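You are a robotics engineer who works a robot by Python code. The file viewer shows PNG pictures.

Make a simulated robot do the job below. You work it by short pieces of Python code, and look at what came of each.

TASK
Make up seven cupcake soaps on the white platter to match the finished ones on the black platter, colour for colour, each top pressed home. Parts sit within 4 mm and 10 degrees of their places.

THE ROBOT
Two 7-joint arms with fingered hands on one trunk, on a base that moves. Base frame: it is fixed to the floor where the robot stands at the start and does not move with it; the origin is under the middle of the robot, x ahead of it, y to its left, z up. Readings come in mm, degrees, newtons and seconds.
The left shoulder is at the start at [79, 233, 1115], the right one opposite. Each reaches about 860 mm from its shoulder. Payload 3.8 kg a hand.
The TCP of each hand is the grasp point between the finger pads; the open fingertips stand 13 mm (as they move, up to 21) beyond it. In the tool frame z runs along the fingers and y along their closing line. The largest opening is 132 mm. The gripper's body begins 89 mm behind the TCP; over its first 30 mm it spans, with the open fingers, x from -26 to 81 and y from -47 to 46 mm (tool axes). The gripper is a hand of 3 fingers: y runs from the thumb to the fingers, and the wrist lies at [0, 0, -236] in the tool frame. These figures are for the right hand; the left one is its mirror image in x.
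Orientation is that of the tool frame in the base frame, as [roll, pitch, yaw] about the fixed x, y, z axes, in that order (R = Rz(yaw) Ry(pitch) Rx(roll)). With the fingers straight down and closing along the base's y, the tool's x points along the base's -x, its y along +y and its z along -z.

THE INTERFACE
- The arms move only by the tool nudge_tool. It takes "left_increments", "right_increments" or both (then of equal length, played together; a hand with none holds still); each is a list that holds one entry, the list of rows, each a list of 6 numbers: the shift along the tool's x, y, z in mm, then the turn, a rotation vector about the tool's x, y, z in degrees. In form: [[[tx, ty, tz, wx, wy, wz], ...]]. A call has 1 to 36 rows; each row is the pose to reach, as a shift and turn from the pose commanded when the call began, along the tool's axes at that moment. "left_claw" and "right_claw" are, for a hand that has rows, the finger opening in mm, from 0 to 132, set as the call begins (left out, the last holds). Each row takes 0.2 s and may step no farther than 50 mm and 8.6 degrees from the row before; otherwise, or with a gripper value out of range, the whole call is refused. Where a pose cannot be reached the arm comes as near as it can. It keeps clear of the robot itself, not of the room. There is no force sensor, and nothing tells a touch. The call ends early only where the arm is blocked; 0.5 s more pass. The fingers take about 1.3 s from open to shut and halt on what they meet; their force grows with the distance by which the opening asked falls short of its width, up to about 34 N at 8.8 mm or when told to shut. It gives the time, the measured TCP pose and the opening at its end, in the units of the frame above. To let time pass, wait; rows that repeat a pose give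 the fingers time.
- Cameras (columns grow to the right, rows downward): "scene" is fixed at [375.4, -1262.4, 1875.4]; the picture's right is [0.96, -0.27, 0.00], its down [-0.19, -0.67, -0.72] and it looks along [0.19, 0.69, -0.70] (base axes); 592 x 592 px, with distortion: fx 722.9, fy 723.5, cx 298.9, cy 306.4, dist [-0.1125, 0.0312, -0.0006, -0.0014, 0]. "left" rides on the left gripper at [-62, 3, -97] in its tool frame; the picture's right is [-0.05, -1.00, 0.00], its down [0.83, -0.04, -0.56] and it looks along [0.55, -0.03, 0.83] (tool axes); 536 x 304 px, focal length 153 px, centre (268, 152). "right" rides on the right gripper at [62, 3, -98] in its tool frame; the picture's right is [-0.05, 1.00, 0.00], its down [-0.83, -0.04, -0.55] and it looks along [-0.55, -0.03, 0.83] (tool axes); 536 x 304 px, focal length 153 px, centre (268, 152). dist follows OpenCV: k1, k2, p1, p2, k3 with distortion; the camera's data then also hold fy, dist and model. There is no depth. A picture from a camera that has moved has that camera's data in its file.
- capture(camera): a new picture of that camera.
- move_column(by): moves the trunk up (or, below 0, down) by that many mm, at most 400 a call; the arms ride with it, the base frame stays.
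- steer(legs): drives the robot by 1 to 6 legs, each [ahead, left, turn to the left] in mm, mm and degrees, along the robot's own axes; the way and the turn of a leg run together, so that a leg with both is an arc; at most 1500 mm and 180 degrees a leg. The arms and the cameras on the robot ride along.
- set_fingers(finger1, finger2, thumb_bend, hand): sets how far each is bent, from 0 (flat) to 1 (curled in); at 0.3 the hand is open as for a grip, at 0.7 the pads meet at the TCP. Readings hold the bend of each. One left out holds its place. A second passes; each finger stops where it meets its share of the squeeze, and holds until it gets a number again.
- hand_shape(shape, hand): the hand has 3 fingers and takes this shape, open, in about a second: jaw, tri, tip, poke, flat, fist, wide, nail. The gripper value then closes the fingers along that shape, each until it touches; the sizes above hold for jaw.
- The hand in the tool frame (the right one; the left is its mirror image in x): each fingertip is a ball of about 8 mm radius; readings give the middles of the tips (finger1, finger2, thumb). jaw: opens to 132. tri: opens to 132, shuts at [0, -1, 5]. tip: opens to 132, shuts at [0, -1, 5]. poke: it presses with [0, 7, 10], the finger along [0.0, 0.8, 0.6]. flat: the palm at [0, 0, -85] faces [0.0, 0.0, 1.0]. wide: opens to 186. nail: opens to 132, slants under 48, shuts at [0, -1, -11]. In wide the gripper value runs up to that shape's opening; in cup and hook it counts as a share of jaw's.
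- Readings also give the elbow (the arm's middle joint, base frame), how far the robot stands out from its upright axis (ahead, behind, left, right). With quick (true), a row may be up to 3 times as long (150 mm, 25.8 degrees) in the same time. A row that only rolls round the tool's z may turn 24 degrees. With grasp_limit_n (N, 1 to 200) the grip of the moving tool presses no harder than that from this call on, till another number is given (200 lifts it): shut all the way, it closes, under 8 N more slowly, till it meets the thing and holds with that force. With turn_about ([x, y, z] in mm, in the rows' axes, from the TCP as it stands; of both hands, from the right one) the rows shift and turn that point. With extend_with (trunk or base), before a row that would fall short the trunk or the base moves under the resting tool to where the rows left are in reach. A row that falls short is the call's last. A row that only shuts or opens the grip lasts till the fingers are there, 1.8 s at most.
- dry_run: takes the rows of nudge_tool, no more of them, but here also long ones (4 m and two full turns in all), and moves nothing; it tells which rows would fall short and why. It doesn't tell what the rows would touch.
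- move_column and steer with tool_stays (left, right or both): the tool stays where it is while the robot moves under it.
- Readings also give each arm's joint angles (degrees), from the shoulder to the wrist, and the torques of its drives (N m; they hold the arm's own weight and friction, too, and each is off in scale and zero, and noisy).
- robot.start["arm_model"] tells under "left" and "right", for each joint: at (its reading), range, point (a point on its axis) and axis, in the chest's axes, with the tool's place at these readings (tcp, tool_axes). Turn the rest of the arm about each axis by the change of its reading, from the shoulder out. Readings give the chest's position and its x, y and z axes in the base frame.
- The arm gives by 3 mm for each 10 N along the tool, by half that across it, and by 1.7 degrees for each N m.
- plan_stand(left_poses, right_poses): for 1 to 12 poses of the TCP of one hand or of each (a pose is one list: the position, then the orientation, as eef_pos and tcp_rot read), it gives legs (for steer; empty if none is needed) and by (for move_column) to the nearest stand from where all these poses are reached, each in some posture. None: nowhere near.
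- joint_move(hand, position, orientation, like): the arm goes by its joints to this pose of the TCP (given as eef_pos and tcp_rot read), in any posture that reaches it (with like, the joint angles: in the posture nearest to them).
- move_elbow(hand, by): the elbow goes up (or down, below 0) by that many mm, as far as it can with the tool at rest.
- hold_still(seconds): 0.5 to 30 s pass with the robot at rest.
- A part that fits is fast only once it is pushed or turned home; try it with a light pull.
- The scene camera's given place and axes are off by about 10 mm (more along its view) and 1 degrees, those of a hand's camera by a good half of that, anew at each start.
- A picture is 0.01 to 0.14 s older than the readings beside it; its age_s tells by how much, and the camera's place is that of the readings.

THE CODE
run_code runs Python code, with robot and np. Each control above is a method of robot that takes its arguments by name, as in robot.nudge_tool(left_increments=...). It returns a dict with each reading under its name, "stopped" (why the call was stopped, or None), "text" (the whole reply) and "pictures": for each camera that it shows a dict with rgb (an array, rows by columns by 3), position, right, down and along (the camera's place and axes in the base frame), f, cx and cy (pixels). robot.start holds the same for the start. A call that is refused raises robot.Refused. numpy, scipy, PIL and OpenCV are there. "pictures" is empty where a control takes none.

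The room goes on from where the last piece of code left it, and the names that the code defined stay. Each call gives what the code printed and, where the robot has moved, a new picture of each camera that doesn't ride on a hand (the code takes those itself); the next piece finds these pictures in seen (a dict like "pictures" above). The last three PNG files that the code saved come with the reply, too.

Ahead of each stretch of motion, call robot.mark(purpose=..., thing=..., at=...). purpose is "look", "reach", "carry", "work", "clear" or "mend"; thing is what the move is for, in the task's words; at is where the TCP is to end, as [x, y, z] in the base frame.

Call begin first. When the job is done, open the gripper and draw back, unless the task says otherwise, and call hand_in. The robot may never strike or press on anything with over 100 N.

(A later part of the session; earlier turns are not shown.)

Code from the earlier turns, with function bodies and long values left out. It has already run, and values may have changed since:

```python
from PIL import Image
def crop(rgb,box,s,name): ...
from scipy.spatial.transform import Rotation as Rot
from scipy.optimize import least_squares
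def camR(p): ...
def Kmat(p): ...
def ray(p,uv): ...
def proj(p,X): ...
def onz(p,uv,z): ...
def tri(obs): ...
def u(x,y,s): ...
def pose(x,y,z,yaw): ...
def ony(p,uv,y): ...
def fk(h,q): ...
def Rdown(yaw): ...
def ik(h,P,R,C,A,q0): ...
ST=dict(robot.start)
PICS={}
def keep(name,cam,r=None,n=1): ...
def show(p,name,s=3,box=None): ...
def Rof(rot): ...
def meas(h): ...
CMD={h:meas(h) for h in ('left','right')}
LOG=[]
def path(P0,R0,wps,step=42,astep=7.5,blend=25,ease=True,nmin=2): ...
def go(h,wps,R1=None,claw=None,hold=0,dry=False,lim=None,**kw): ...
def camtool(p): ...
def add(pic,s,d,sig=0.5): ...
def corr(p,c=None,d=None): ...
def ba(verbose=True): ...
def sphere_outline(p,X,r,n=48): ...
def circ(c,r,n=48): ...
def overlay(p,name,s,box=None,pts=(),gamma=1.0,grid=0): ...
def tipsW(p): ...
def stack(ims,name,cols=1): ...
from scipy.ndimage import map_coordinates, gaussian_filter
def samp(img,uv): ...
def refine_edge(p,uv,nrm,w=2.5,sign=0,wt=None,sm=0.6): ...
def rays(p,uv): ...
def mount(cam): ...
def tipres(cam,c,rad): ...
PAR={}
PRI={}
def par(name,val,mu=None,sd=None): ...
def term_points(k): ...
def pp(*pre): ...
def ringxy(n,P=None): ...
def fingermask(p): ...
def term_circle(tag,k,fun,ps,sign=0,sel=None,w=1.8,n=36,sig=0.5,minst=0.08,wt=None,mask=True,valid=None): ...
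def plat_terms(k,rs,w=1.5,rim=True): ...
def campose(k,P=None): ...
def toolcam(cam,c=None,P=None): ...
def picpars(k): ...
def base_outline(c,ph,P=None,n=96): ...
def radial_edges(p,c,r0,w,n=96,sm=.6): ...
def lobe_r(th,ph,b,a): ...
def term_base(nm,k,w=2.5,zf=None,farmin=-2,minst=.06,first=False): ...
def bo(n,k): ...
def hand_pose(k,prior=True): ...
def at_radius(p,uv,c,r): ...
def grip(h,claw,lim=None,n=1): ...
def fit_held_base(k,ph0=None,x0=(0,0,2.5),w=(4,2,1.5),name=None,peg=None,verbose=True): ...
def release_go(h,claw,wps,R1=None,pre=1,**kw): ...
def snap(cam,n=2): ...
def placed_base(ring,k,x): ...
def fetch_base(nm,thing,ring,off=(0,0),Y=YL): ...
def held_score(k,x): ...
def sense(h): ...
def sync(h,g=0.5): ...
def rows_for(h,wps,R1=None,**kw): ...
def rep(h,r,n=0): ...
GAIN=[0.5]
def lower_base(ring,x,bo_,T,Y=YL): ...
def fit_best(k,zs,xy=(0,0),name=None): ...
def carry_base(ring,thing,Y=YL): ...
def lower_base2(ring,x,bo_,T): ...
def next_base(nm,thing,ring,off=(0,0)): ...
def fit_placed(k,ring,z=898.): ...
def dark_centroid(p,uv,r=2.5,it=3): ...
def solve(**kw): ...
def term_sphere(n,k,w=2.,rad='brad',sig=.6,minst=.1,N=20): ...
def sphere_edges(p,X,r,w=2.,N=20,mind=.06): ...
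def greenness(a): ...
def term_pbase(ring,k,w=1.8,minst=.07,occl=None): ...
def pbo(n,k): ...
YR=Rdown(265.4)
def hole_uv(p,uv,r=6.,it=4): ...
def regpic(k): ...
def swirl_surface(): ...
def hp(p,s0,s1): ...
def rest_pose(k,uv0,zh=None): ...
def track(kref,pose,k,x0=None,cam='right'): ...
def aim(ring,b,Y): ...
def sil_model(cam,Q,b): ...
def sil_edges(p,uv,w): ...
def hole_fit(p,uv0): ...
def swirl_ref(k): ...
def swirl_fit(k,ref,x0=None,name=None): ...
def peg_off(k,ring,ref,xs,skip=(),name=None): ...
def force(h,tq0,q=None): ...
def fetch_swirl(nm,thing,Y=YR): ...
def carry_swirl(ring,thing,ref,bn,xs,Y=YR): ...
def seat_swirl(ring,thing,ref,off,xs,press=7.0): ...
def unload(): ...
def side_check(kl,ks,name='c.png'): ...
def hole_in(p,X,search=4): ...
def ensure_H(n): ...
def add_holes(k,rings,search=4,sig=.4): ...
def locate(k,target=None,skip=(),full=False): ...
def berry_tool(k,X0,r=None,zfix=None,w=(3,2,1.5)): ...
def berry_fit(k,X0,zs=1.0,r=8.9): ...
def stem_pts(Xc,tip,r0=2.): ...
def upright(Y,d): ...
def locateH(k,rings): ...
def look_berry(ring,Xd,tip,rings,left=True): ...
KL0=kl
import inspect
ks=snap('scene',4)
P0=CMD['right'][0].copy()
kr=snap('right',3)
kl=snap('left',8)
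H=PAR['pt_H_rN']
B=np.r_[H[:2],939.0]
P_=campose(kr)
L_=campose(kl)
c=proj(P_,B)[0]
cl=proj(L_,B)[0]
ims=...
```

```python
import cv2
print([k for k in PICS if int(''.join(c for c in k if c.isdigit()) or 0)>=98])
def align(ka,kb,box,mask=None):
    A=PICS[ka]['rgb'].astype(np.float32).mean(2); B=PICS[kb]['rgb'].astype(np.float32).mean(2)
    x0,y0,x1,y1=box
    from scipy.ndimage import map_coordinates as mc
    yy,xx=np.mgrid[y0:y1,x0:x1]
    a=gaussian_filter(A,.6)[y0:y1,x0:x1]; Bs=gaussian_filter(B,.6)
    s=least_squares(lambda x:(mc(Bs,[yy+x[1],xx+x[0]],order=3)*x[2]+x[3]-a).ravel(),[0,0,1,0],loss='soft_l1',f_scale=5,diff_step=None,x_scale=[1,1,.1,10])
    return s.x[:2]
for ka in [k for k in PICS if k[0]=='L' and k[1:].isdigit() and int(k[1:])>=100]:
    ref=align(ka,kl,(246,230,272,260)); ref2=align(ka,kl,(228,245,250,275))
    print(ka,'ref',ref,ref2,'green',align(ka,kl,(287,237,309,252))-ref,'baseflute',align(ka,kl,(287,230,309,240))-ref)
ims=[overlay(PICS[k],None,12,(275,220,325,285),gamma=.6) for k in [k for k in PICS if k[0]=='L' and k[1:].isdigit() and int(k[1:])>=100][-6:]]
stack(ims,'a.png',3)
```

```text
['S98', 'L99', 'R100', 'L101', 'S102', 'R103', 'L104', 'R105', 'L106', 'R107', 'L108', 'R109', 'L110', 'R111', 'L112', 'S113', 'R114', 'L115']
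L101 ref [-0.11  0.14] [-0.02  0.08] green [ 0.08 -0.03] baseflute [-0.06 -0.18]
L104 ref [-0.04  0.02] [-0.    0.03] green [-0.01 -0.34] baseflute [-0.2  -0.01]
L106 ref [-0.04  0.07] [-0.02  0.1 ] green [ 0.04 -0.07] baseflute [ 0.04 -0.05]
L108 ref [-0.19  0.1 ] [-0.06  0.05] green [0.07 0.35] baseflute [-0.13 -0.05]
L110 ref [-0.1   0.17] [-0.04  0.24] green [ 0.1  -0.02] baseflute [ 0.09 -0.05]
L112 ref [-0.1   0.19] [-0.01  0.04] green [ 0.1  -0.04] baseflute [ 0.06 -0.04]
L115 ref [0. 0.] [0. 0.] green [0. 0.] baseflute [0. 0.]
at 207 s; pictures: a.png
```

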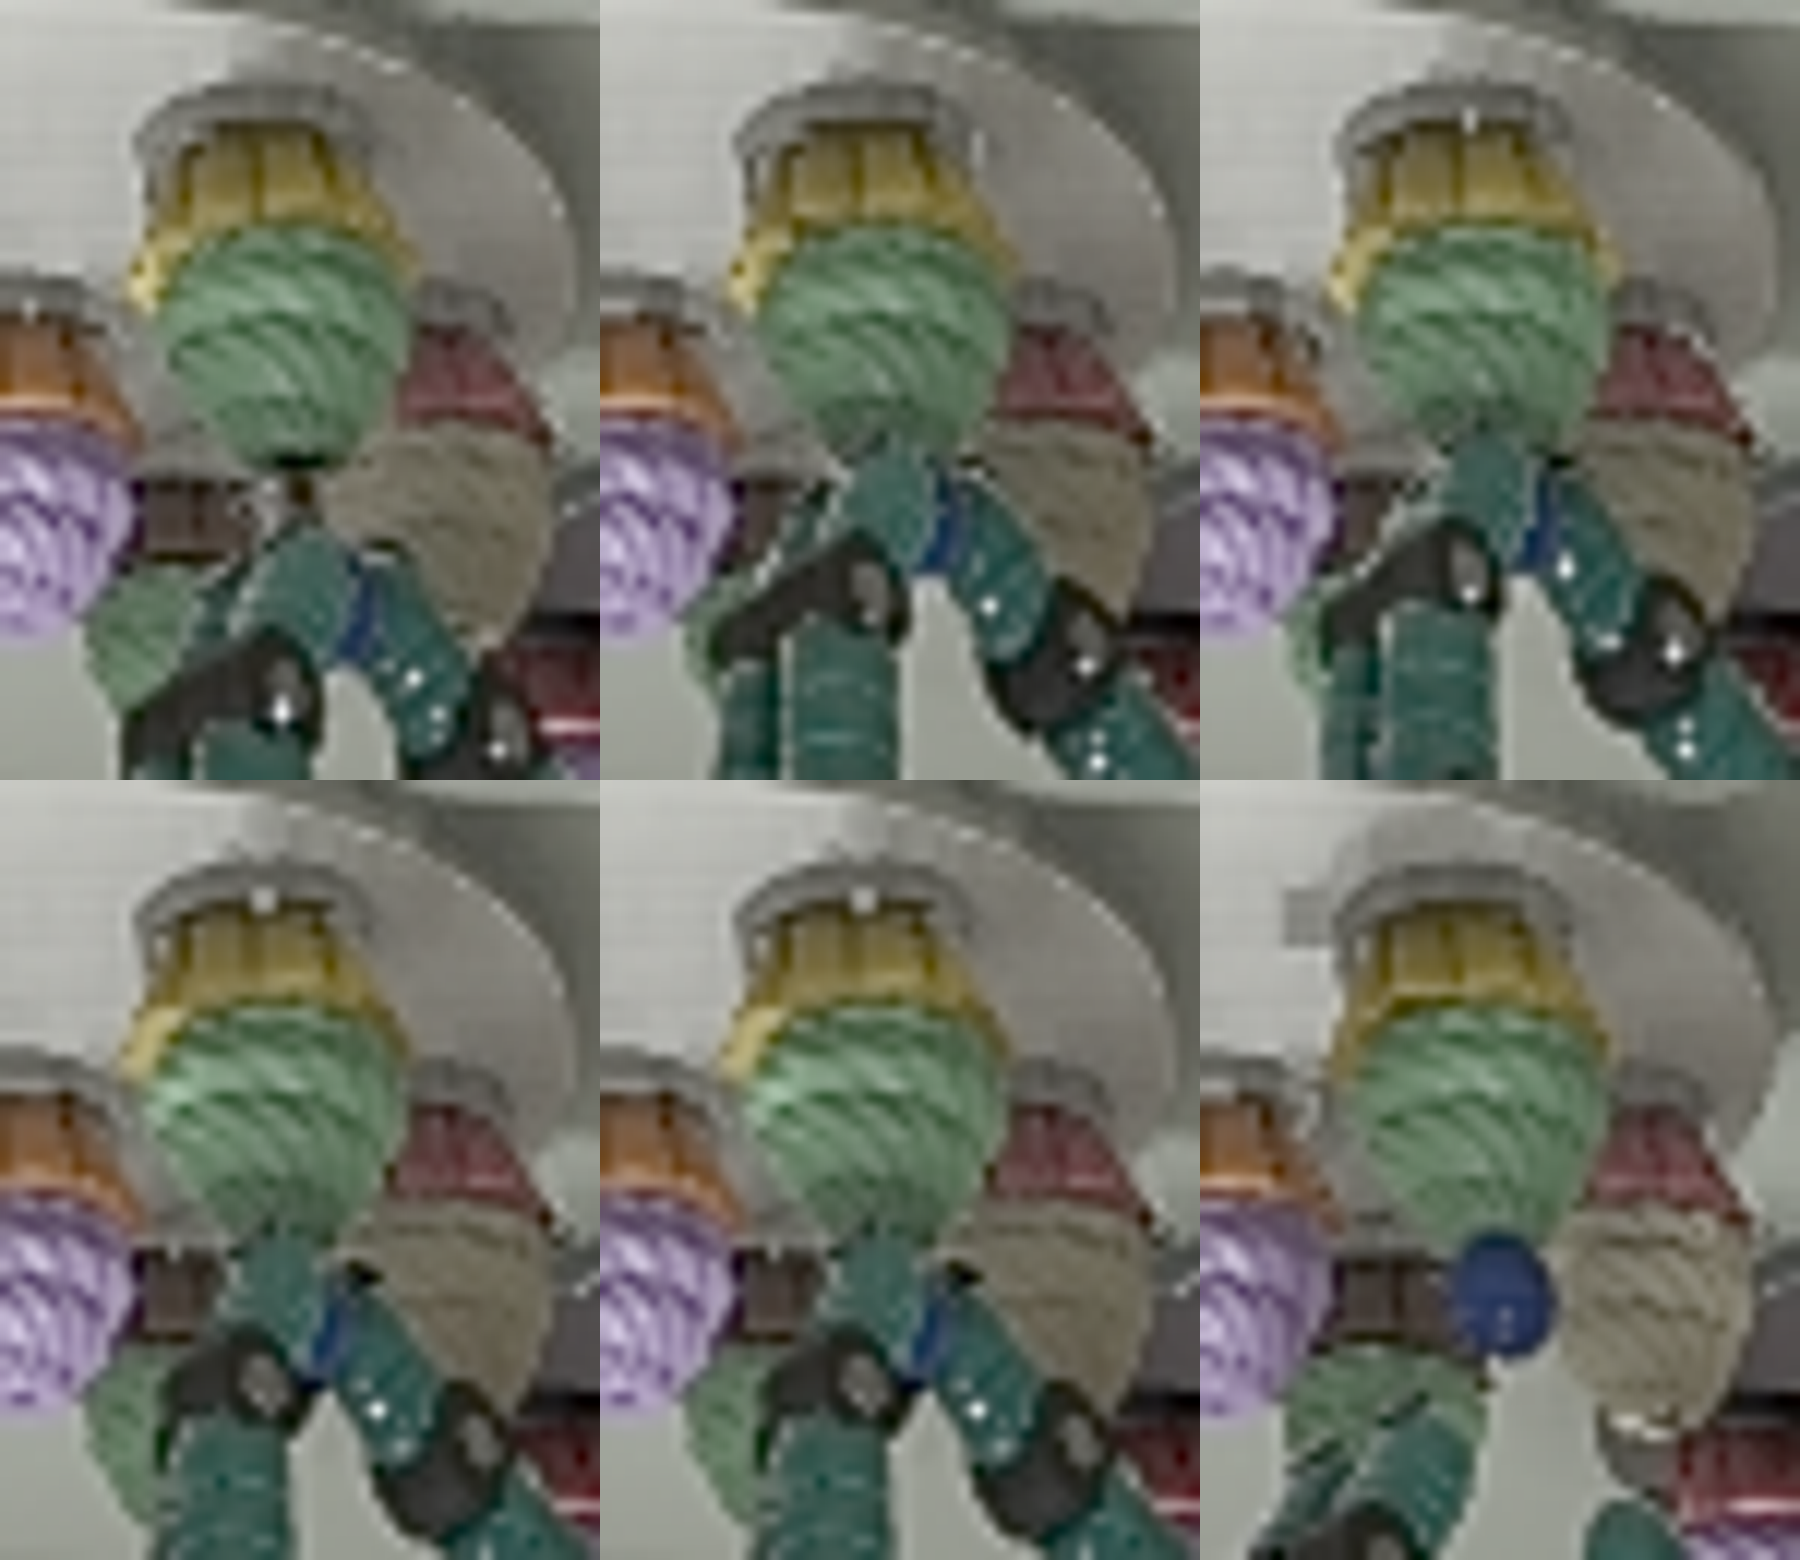

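```python
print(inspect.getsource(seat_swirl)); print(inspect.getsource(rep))
for l in LOG[42:]:
    print(l if not isinstance(l,dict) else {k:l[k] for k in list(l)[:6]})
```

```text
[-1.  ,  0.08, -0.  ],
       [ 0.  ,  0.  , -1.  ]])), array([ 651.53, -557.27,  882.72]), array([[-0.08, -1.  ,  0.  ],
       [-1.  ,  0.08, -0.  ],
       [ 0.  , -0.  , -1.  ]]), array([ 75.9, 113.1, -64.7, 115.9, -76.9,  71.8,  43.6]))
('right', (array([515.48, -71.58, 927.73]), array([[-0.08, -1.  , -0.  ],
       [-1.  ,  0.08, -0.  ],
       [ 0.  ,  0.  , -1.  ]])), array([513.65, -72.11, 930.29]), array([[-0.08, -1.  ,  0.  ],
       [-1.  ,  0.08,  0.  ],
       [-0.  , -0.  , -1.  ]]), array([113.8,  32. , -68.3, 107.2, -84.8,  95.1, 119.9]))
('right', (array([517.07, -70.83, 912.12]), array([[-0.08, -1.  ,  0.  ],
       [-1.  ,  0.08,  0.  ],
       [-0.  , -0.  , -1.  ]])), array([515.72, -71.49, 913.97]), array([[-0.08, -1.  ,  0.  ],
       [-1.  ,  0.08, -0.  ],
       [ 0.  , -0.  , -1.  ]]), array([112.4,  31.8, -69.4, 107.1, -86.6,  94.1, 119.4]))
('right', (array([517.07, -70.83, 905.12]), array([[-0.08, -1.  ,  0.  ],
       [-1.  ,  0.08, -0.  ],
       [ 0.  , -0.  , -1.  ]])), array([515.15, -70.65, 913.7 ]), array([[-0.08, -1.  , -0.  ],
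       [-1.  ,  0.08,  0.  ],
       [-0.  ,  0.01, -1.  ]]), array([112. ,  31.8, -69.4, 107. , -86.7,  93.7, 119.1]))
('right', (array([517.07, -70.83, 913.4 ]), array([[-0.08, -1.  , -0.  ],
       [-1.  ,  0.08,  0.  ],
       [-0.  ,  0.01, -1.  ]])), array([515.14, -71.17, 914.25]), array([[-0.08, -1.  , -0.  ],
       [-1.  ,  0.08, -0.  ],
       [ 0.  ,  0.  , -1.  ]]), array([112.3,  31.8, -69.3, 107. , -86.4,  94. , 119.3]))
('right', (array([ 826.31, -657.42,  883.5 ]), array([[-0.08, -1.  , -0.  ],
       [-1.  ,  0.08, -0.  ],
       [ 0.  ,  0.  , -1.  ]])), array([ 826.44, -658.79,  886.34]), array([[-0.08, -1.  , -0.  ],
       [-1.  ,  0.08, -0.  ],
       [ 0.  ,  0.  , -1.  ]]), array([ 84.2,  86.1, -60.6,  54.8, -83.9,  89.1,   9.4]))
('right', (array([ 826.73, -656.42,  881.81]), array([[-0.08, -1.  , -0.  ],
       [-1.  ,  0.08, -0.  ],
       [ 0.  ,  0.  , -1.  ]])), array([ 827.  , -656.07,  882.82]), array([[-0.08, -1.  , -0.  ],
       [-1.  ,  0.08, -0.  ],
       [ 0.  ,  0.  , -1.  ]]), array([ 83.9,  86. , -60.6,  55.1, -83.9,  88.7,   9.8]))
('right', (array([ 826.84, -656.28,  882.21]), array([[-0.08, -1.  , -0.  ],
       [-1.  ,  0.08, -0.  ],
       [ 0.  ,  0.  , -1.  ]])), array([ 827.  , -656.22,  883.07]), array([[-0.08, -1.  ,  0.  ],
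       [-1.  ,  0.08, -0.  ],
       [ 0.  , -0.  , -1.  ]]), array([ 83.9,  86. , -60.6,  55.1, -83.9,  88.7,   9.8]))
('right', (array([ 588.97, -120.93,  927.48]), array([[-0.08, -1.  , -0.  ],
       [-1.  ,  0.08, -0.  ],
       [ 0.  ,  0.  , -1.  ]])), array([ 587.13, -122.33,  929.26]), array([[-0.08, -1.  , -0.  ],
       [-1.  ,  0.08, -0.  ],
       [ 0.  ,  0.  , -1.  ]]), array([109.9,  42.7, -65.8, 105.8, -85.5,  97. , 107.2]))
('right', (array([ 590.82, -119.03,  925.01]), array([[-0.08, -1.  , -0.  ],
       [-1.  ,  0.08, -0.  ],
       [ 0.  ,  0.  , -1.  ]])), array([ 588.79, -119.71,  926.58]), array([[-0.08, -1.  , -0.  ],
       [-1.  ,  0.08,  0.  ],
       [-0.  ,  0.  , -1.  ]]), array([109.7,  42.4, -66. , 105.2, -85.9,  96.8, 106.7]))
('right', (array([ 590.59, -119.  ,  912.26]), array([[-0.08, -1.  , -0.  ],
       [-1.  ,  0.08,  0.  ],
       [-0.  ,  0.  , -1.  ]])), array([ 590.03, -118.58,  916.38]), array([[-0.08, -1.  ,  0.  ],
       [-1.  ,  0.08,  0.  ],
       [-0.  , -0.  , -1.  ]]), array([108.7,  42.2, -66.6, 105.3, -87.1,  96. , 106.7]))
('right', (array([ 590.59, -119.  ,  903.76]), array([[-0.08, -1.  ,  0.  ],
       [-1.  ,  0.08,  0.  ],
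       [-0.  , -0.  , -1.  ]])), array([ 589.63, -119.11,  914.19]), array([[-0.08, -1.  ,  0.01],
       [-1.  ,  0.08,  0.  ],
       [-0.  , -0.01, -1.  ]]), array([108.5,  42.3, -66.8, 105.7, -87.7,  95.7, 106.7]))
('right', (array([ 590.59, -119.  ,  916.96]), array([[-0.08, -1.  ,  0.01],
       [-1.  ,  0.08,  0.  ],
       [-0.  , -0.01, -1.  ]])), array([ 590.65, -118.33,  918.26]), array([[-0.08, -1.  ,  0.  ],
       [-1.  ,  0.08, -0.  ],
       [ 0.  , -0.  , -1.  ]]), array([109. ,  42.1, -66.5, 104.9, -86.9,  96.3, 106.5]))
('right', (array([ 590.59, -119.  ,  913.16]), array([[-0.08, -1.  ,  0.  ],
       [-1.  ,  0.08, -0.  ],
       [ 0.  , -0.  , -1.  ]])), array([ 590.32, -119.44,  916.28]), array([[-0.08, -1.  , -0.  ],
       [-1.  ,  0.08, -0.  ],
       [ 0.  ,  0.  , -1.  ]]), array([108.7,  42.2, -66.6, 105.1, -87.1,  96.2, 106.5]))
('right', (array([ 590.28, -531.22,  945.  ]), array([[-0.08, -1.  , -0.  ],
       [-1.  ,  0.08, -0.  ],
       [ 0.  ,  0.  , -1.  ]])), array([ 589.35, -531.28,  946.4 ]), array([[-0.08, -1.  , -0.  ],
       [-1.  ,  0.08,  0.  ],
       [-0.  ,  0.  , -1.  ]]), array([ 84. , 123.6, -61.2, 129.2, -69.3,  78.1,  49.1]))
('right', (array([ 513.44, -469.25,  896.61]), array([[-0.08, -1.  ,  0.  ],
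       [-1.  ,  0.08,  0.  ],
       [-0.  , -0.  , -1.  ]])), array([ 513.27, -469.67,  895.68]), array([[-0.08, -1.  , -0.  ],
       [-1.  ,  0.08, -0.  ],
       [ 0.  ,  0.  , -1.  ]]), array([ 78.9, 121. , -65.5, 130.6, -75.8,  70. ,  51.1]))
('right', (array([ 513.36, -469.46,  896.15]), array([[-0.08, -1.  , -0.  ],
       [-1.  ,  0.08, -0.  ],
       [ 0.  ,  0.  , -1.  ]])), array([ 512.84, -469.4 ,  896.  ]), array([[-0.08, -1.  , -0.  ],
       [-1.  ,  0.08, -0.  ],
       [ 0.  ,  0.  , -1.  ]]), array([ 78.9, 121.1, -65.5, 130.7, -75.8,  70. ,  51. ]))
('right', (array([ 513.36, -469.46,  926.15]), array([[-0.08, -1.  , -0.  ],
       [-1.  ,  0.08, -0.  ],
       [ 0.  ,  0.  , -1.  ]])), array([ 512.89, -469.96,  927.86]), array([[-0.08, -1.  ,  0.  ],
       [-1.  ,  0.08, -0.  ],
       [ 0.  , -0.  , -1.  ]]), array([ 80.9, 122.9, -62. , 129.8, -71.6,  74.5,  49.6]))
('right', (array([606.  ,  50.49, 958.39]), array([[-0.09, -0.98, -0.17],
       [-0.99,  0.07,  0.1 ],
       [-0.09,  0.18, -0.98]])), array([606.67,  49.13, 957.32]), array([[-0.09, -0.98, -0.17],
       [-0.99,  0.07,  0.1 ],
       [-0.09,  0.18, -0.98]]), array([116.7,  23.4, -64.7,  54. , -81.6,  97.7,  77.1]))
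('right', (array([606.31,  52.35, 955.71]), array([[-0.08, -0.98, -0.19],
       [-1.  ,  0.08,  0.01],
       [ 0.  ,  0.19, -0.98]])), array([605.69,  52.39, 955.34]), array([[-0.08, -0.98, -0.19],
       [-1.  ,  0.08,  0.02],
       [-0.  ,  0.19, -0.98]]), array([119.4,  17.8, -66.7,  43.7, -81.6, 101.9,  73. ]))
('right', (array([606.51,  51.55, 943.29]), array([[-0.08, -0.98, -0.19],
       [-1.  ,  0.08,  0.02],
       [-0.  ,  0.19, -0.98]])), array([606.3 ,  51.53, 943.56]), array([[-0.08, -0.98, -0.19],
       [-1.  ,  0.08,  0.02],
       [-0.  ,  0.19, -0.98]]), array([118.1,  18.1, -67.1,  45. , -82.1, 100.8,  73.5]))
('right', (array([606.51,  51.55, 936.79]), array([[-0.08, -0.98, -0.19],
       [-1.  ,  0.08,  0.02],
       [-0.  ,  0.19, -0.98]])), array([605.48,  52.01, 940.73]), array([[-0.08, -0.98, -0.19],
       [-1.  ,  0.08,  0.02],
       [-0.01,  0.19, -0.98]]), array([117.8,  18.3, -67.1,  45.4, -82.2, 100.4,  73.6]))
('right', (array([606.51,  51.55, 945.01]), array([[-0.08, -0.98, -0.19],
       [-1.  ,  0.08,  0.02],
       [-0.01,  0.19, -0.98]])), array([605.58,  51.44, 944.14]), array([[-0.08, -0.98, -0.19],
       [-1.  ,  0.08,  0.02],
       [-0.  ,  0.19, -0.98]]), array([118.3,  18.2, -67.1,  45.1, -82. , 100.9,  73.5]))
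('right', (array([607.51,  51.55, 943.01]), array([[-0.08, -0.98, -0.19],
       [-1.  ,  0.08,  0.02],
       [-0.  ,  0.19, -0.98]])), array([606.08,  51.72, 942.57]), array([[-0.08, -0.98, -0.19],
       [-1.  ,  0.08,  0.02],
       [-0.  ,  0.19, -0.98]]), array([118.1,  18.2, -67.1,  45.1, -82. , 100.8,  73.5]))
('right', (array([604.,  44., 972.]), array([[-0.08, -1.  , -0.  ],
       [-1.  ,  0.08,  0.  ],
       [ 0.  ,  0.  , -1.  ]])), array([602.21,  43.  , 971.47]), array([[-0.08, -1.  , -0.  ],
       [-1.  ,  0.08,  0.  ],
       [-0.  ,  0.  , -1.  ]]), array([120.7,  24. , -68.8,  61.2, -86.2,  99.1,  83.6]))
at 207 s; pictures: none, as the robot has not moved
```

```python
print(ST['right_fingertips'])
for k in PICS:
    if k[0]=='R' and k[1:].isdigit() and int(k[1:])>=90: print(k,np.array(PICS[k]['tips']).round(1).tolist())
YB=Rdown(281.6)
print(CMD['right'],YB)
for n in range(1,7): print(n,PAR['pt_b%d'%n])
b=PAR['pt_b1']
go('right',[[590,-60,985],[530,-470,975],[b[0],b[1],930]],YB,dry=True)
```

```text
[[12.1, 27.0, 4.9], [-12.2, 26.3, 4.4], [-0.1, -27.8, 3.6]]
R94 [[11.9, 41.2, 4.3], [-12.1, 42.2, 5.0], [-0.2, -42.6, 4.2]]
R95 [[12.0, 27.2, 4.0], [-13.0, 27.1, 4.5], [-0.6, -26.0, 2.9]]
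R96 [[11.6, 12.9, 4.8], [-11.9, 20.4, 5.5], [-0.3, -11.2, 3.1]]
R97 [[12.4, 12.2, 4.5], [-12.8, 17.2, 4.9], [-0.8, -12.1, 2.4]]
R100 [[12.5, 11.5, 5.1], [-12.8, 17.2, 4.9], [0.2, -11.3, 2.9]]
R103 [[12.5, 11.5, 5.1], [-12.8, 17.2, 4.9], [0.5, -11.5, 4.0]]
R105 [[12.5, 11.5, 5.1], [-12.8, 17.2, 4.9], [0.2, -11.4, 3.2]]
R107 [[11.2, 9.5, 3.8], [-12.8, 17.2, 4.9], [0.2, -8.5, 2.4]]
R109 [[11.7, 1.2, 1.3], [-12.2, 19.1, 6.0], [0.4, -6.4, 2.1]]
R111 [[11.7, 1.2, 1.3], [-12.2, 19.1, 6.0], [0.4, -6.4, 2.1]]
R114 [[12.1, 27.0, 4.9], [-12.2, 26.3, 4.4], [-0.1, -27.8, 3.6]]
(array([604.,  44., 972.]), array([[-0.08, -1.  , -0.  ],
       [-1.  ,  0.08,  0.  ],
       [-0.  ,  0.  , -1.  ]])) [[ 0.2  -0.98 -0.  ]
 [-0.98 -0.2  -0.  ]
 [ 0.    0.   -1.  ]]
1 [ 520.47 -512.96  890.99]
2 [ 529.43 -557.17  891.33]
3 [ 538.5  -601.3   891.33]
4 [ 547.44 -645.3   891.2 ]
5 [ 556.65 -689.3   891.19]
6 [ 565.66 -733.42  891.15]
15 every row is in reach
right fingertips at the last pose, as now bent (base frame): [[495.0, -530.0, 926.0], [491.0, -507.0, 926.0], [545.0, -508.0, 927.0]]
at 207 s; pictures: scene
```

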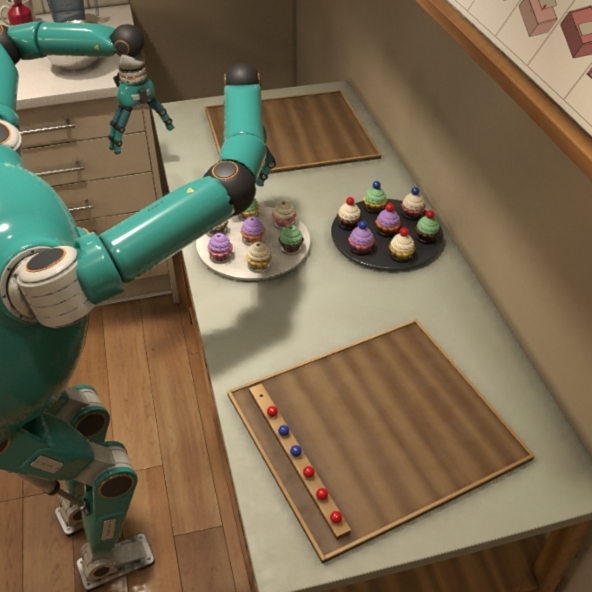

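```python
LEFTB=[1,2,3,4,5,6]
GB=np.array([0,2.8,5.5])
def rack_locate(k,n):
    for it,w in enumerate((3,1.8)):
        for m in LEFTB:
            X=PAR['pt_b%d'%m]; uv=proj(campose(k),X)[0]
            if 12<uv[1]<290 and abs(m-n)<=2: term_sphere('b%d'%m,k,w)
        solve(it=3,free=['d_'+k]+[q for q in PAR if q.startswith('bias_'+k+'b')])
    print('locate',k,np.round(PAR['d_'+k]-PRI['d_'+k][0],2).tolist())
def reach_berry(n,thing,first=None,Y=YB,claw=None):
    b=PAR['pt_b%d'%n]; c=b-Y@GB; P0=CMD['right'][0]; GAIN[0]=.4
    robot.mark(purpose='reach',thing=thing,at=list(c))
    wps=([] if first is None else [first])+[np.r_[c[:2]+(P0[:2]-c[:2])*.12,972],np.r_[c[:2],922]]
    if claw is None: go('right',wps,Y,blend=30)
    else: release_go('right',claw,wps,Y,blend=24,pre=2)
    k=snap('right',3); rack_locate(k,n)
    T,R=hand_pose(k,False); d=b-R@GB-T; print('to grasp',d,'tilt',Rot.from_matrix(Y.T@R).as_rotvec(degrees=True))
    p=campose(k); overlay(p,'a.png',6,(190,20,350,200),[np.vstack([proj(p,sphere_outline(p,PAR['pt_b%d'%m],8.9,24)) for m in LEFTB])],gamma=.7)
    return k,d
k,d=reach_berry(1,'red berry for the brown and cream cupcake',first=[596,0,980])
```

```text
t=210.3 n=15 stop=None P=[ 520.18 -515.54  920.21] err=[-3.03 -3.15 -1.79] rerr=[0.17, 0.02, -0.44] open=36.1 q=[83.9, 126.2, -70.3, 124.6, -71.5, 72.7, 23.6] trunk=79.0
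locate R116 [-1.0, 0.44, -0.45, 0.02, 0.04, 0.01]
to grasp [  1.98   2.81 -24.37] tilt [ 0.05 -0.19  0.45]
at 210 s; pictures: scene, a.png
```

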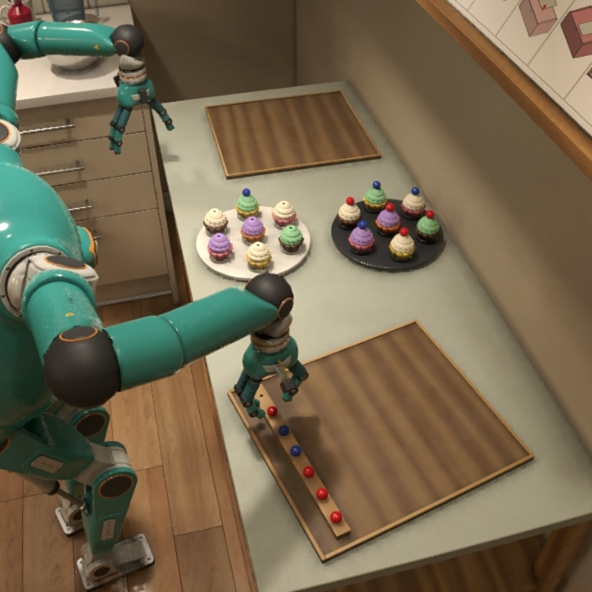

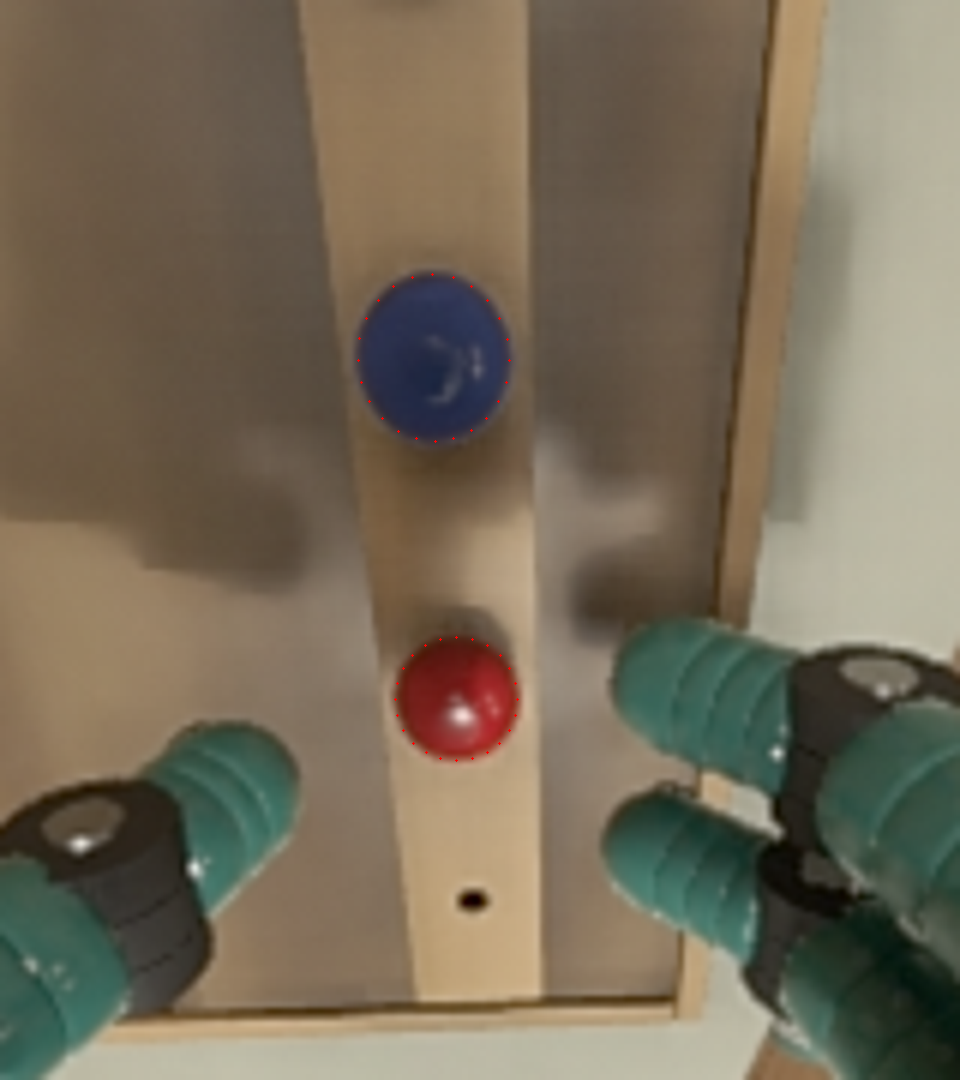

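```python
def down_berry(n,d):
    GAIN[0]=0; P0=CMD['right'][0]
    go('right',[P0+[d[0],d[1],d[2]*.5],P0+d],nmin=3,ease=False,blend=5)
    k=snap('right',3); rack_locate(k,n); T,R=hand_pose(k,False); X=R.T@(PAR['pt_b%d'%n]-T)
    X2,r,e,p=berry_fit(k,X,zs=.3); print('berry in tool',X,X2,round(r,2),'T',T)
    overlay(p,'a.png',8,(210,90,330,190),[proj(p,sphere_outline(p,X2,8.9,24)),e,proj(p,PICS[k]['tips'])],gamma=.7)
    return k,X2
k,X2=down_berry(1,d)
```

```text
t=211.4 n=3 stop=None P=[ 524.21 -511.1   898.7 ] err=[ 0.24 -0.25  1.78] rerr=[-0.11, 0.04, 0.01] open=36.1 q=[81.9, 124.2, -71.7, 125.2, -74.1, 69.3, 25.5] trunk=79.0
locate R117 [0.61, 0.55, 0.06, 0.02, -0.01, -0.02]
berry in tool [1.68 3.42 7.99] [1.62 3.56 7.98] 8.96 T [ 523.51 -510.66  898.98]
at 211 s; pictures: scene, a.png
```

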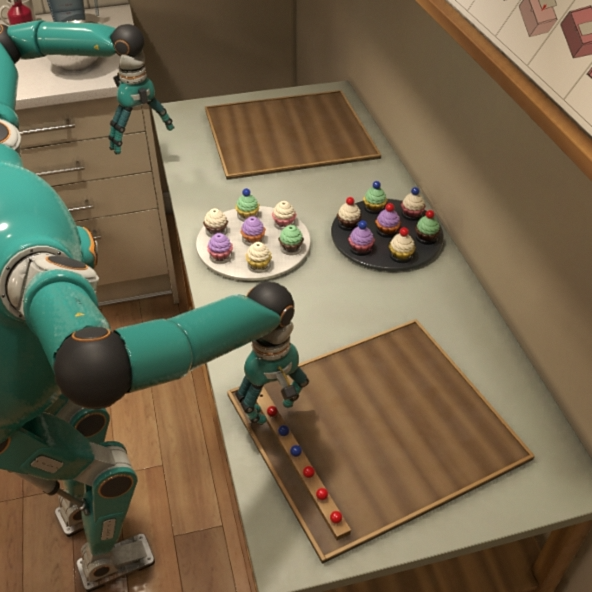

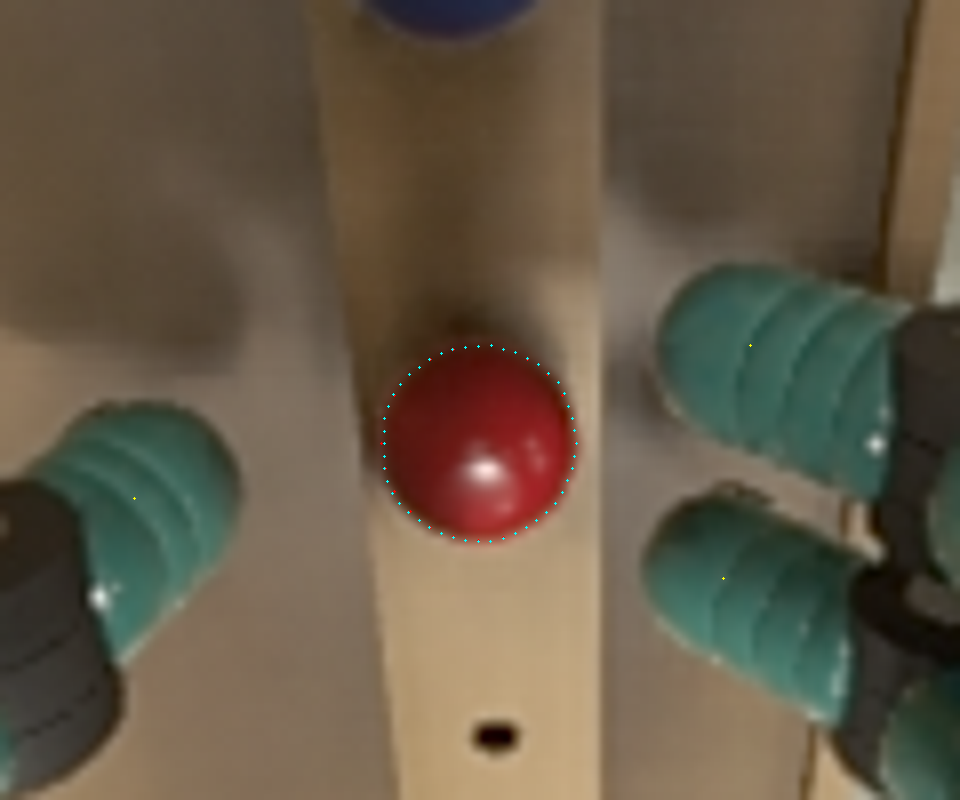

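```python
def trim_berry(n,X2,g=1.0):
    R=CMD['right'][1]; go('right',[CMD['right'][0]+R@(X2-GB)*g],nmin=1)
    k=snap('right',3); rack_locate(k,n); T,R=hand_pose(k,False); X=R.T@(PAR['pt_b%d'%n]-T)
    X2,r,e,p=berry_fit(k,X,zs=.3); print('berry in tool',X,X2,round(r,2),'T',T); return k,X2
k,X2=trim_berry(1,X2)
if abs(X2[0])<.9 and abs(X2[1]-2.8)<1.2 and 4.3<X2[2]<7:
    grip('right',0,8)
    k=snap('right',3); X3,r,e,p=berry_fit(k,X2,zs=.3); print('gripped',X3,r)
    overlay(p,'a.png',8,(210,90,330,190),[proj(p,sphere_outline(p,X3,8.9,24)),e,proj(p,PICS[k]['tips'])],gamma=.7)
```

```text
t=211.8 n=1 stop=None P=[ 523.42 -511.64  896.39] err=[-0.13  0.94  1.95] rerr=[0.0, -0.09, 0.01] open=36.1 q=[81.6, 124.3, -72.0, 125.2, -74.3, 68.9, 25.4] trunk=79.0
locate R118 [0.33, 0.38, -0.27, 0.02, -0.0, -0.02]
berry in tool [0.94 2.83 5.86] [0.95 2.98 5.84] 9.01 T [ 523.06 -511.5   896.85]
at 212 s; pictures: scene
```

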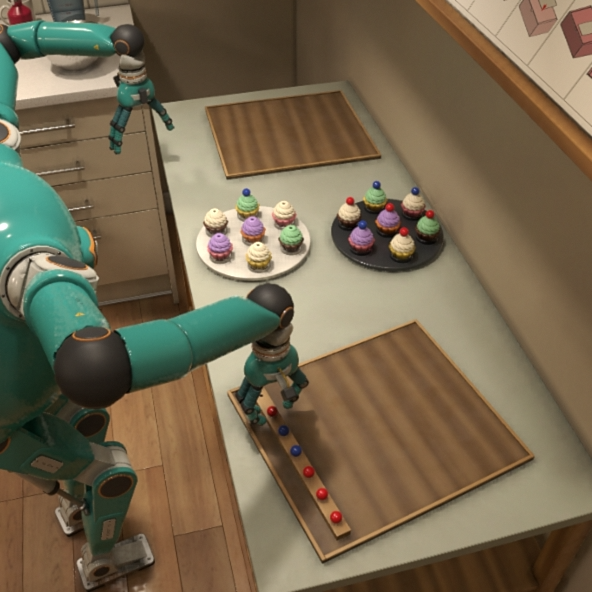

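```python
grip('right',0,8)
k=snap('right',3); X3,r,e,p=berry_fit(k,X2,zs=.3); print('gripped',X3,r)
overlay(p,'a.png',8,(210,90,330,190),[proj(p,sphere_outline(p,X3,8.9,24)),e,proj(p,PICS[k]['tips'])],gamma=.7)
```

```text
t=213.9 n=0 stop=None P=[ 522.07 -511.83  896.88] err=[-1.47  0.75  2.44] rerr=[0.01, 0.23, 0.15] open=11.1 q=[81.7, 124.3, -72.0, 125.2, -74.2, 69.1, 25.2] trunk=79.0
[[11.1, 14.8, 5.6], [-11.5, 15.2, 5.1], [0.0, -12.0, 3.6]] [0.66, 0.66, 0.67]
gripped [-0.21  4.12  5.82] 9.005420107644756
at 214 s; pictures: scene, a.png
```

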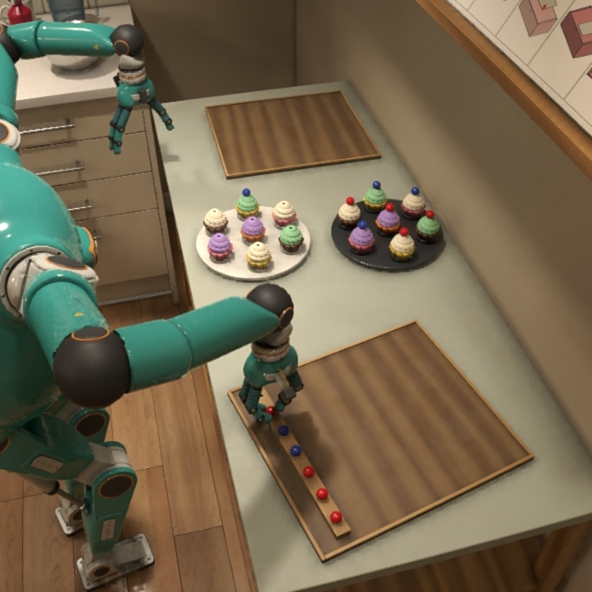

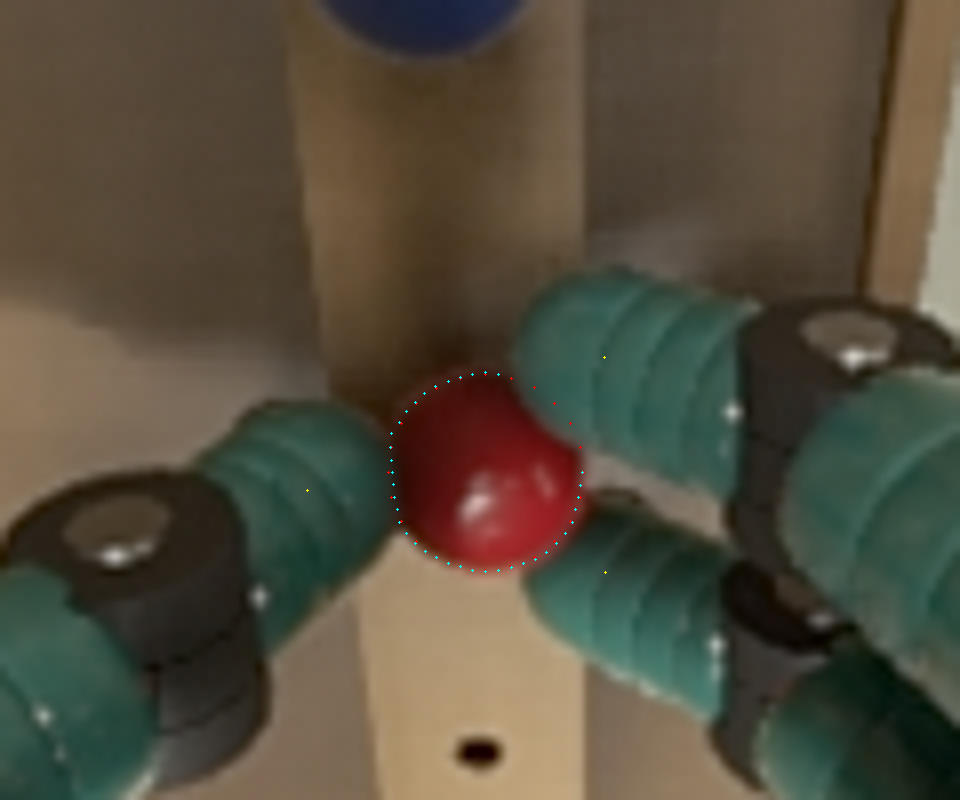

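```python
def lean_of(k,n,X3):
    keepL=list(LEFTB); LEFTB.remove(n); rack_locate(k,n)
    T,R=hand_pose(k,False); Bw=T+R@X3; s=R.T@(Bw-PAR['pt_b%d'%n]); print('berry shifted (tool axes)',s)
    d=np.array([-s[0]/14,-s[1]/14,1.]); d/=np.linalg.norm(d); return d
def carry_berry(ring,thing,X3,dl,Y=YB,h=6.5,ztr=985):
    H=PAR['pt_H_'+ring]; tip=X3+20*dl; Y2=upright(Y,dl) if np.hypot(dl[0],dl[1])>np.sin(np.radians(4)) else Y
    c=H+[0,0,h]-Y2@tip; P0=CMD['right'][0]; GAIN[0]=.4
    robot.mark(purpose='carry',thing=thing,at=list(H+[0,0,9.6]-Y2@X3))
    wps=[np.r_[P0[:2],950],np.r_[P0[:2]+(c[:2]-P0[:2])*.2,ztr],np.r_[c[:2]+(P0[:2]-c[:2])*.04,ztr],c]
    go('right',wps,Y2,blend=24,turn=(.12,1)); return tip
dl=lean_of(k,1,X3); print(dl)
H=PAR['pt_H_rNW']
go('right',[[520,-500,985],[522,0,985],H+[3,0,32]],YB,dry=True)
```

```text
locate R119 [0.38, 0.03, 0.02, 0.0, -0.01, -0.01]
berry shifted (tool axes) [-1.07  2.75 -0.08]
[ 0.07 -0.19  0.98]
16 every row is in reach
right fingertips at the last pose, as now bent (base frame): [[509.0, 2.0, 955.0], [504.0, 25.0, 955.0], [533.0, 19.0, 958.0]]
at 214 s; pictures: scene
```

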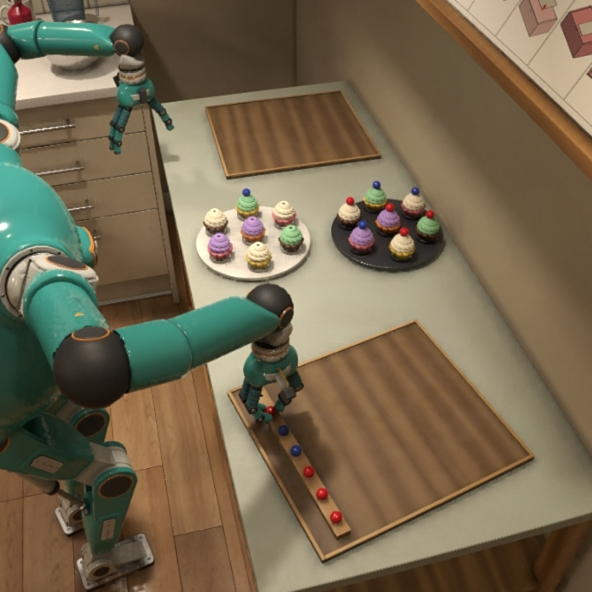

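```python
dl=np.array([.045,-.14,1]); dl/=np.linalg.norm(dl)
tip=carry_berry('rNW','red berry for the brown and cream cupcake',X3,dl,h=7.5)
kd,Xd,B,Tp,T=look_berry('rNW',X3,tip,['rNW','rc','rSW','rS','rNE','rSE'])
overlay(PICS[kd],'b.png',3,gamma=.7)
```

```text
t=217.5 n=15 stop=None P=[521.02  19.02 962.76] err=[-5.21  2.82  0.8 ] rerr=[-0.28, -0.04, 0.17] open=10.5 q=[115.3, 29.8, -65.3, 80.5, -79.1, 99.2, 80.8] trunk=79.0
locate R120 [-0.61, -0.41, 0.41] {'H_rNE': [0.0, -0.1]}
R120 berry tool [-0.22  2.87  5.8 ] berry-H [-3.42  3.   27.46] tip-H [-3.39  2.91  7.46] T-CMD [-2.56  1.65 -0.2 ]
at 217 s; pictures: scene, a.png, b.png
```

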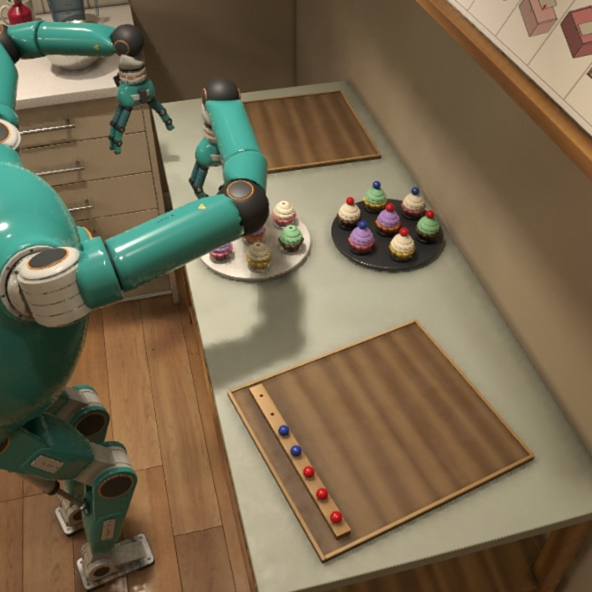

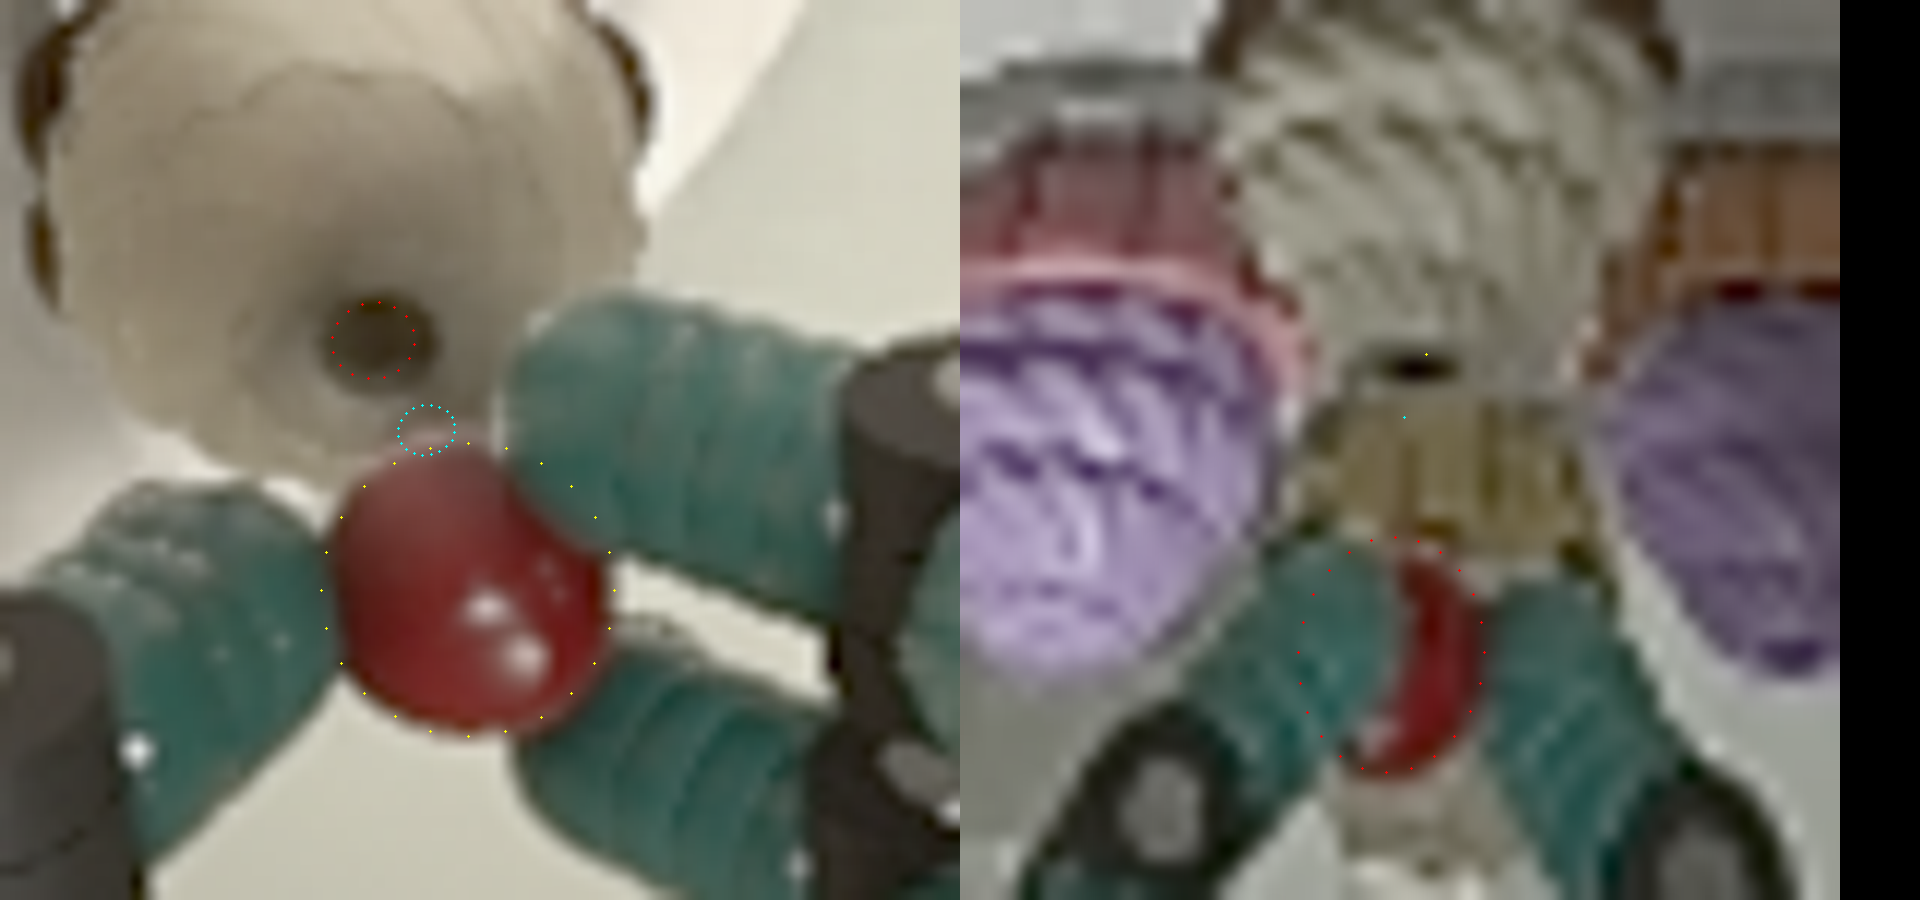

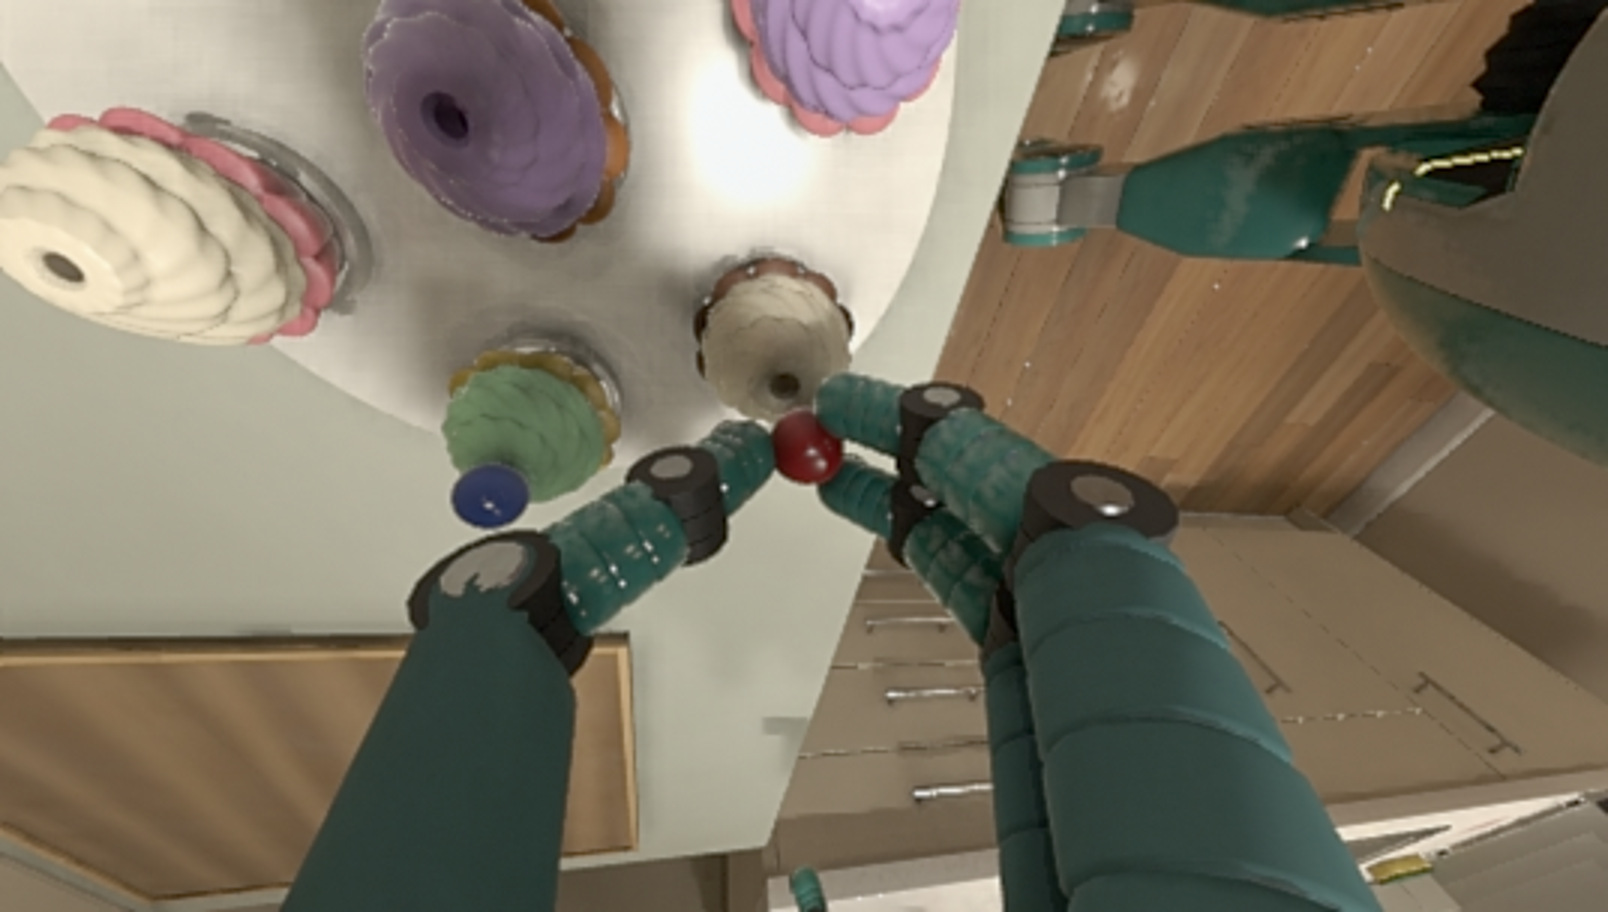

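```python
kl2=snap('left',24); ks=snap('scene',8)
print(align('L115',kl2,(228,245,250,275)),align('L115',kl2,(287,237,309,252)))
PAR['d_'+kl2]=PAR['d_'+KL0].copy(); PICS[kl2].update({n:PICS[KL0][n] for n in('position','right','down','along')})
L_=campose(kl2); c=proj(L_,np.r_[H[:2],945])[0]; box=(c[0]-14,c[1]-14,c[0]+14,c[1]+16); print(box)
S_=campose(ks); cs=proj(S_,B)[0]
def nn(k,box,s,g=.6):
    a=np.clip(PICS[k]['rgb'],0,255)/255.; im=Image.fromarray((a**g*255).astype(np.uint8)).crop([int(b) for b in box]); return im.resize((im.width*s,im.height*s),Image.LANCZOS)
ims=[nn(kl2,box,24),nn('L115',box,24),nn(ks,(cs[0]-14,cs[1]-10,cs[0]+14,cs[1]+20),24)]
stack(ims,'a.png',3)
overlay(PICS[kd],'b.png',24,(250,118,290,165),gamma=.5)
```

```text
[ 0.02 -0.14] [ 0.02 -0.11]
(np.float64(243.40281490930266), np.float64(250.97680964441082), np.float64(271.40281490930266), np.float64(280.9768096444108))
at 217 s; pictures: b.png
```

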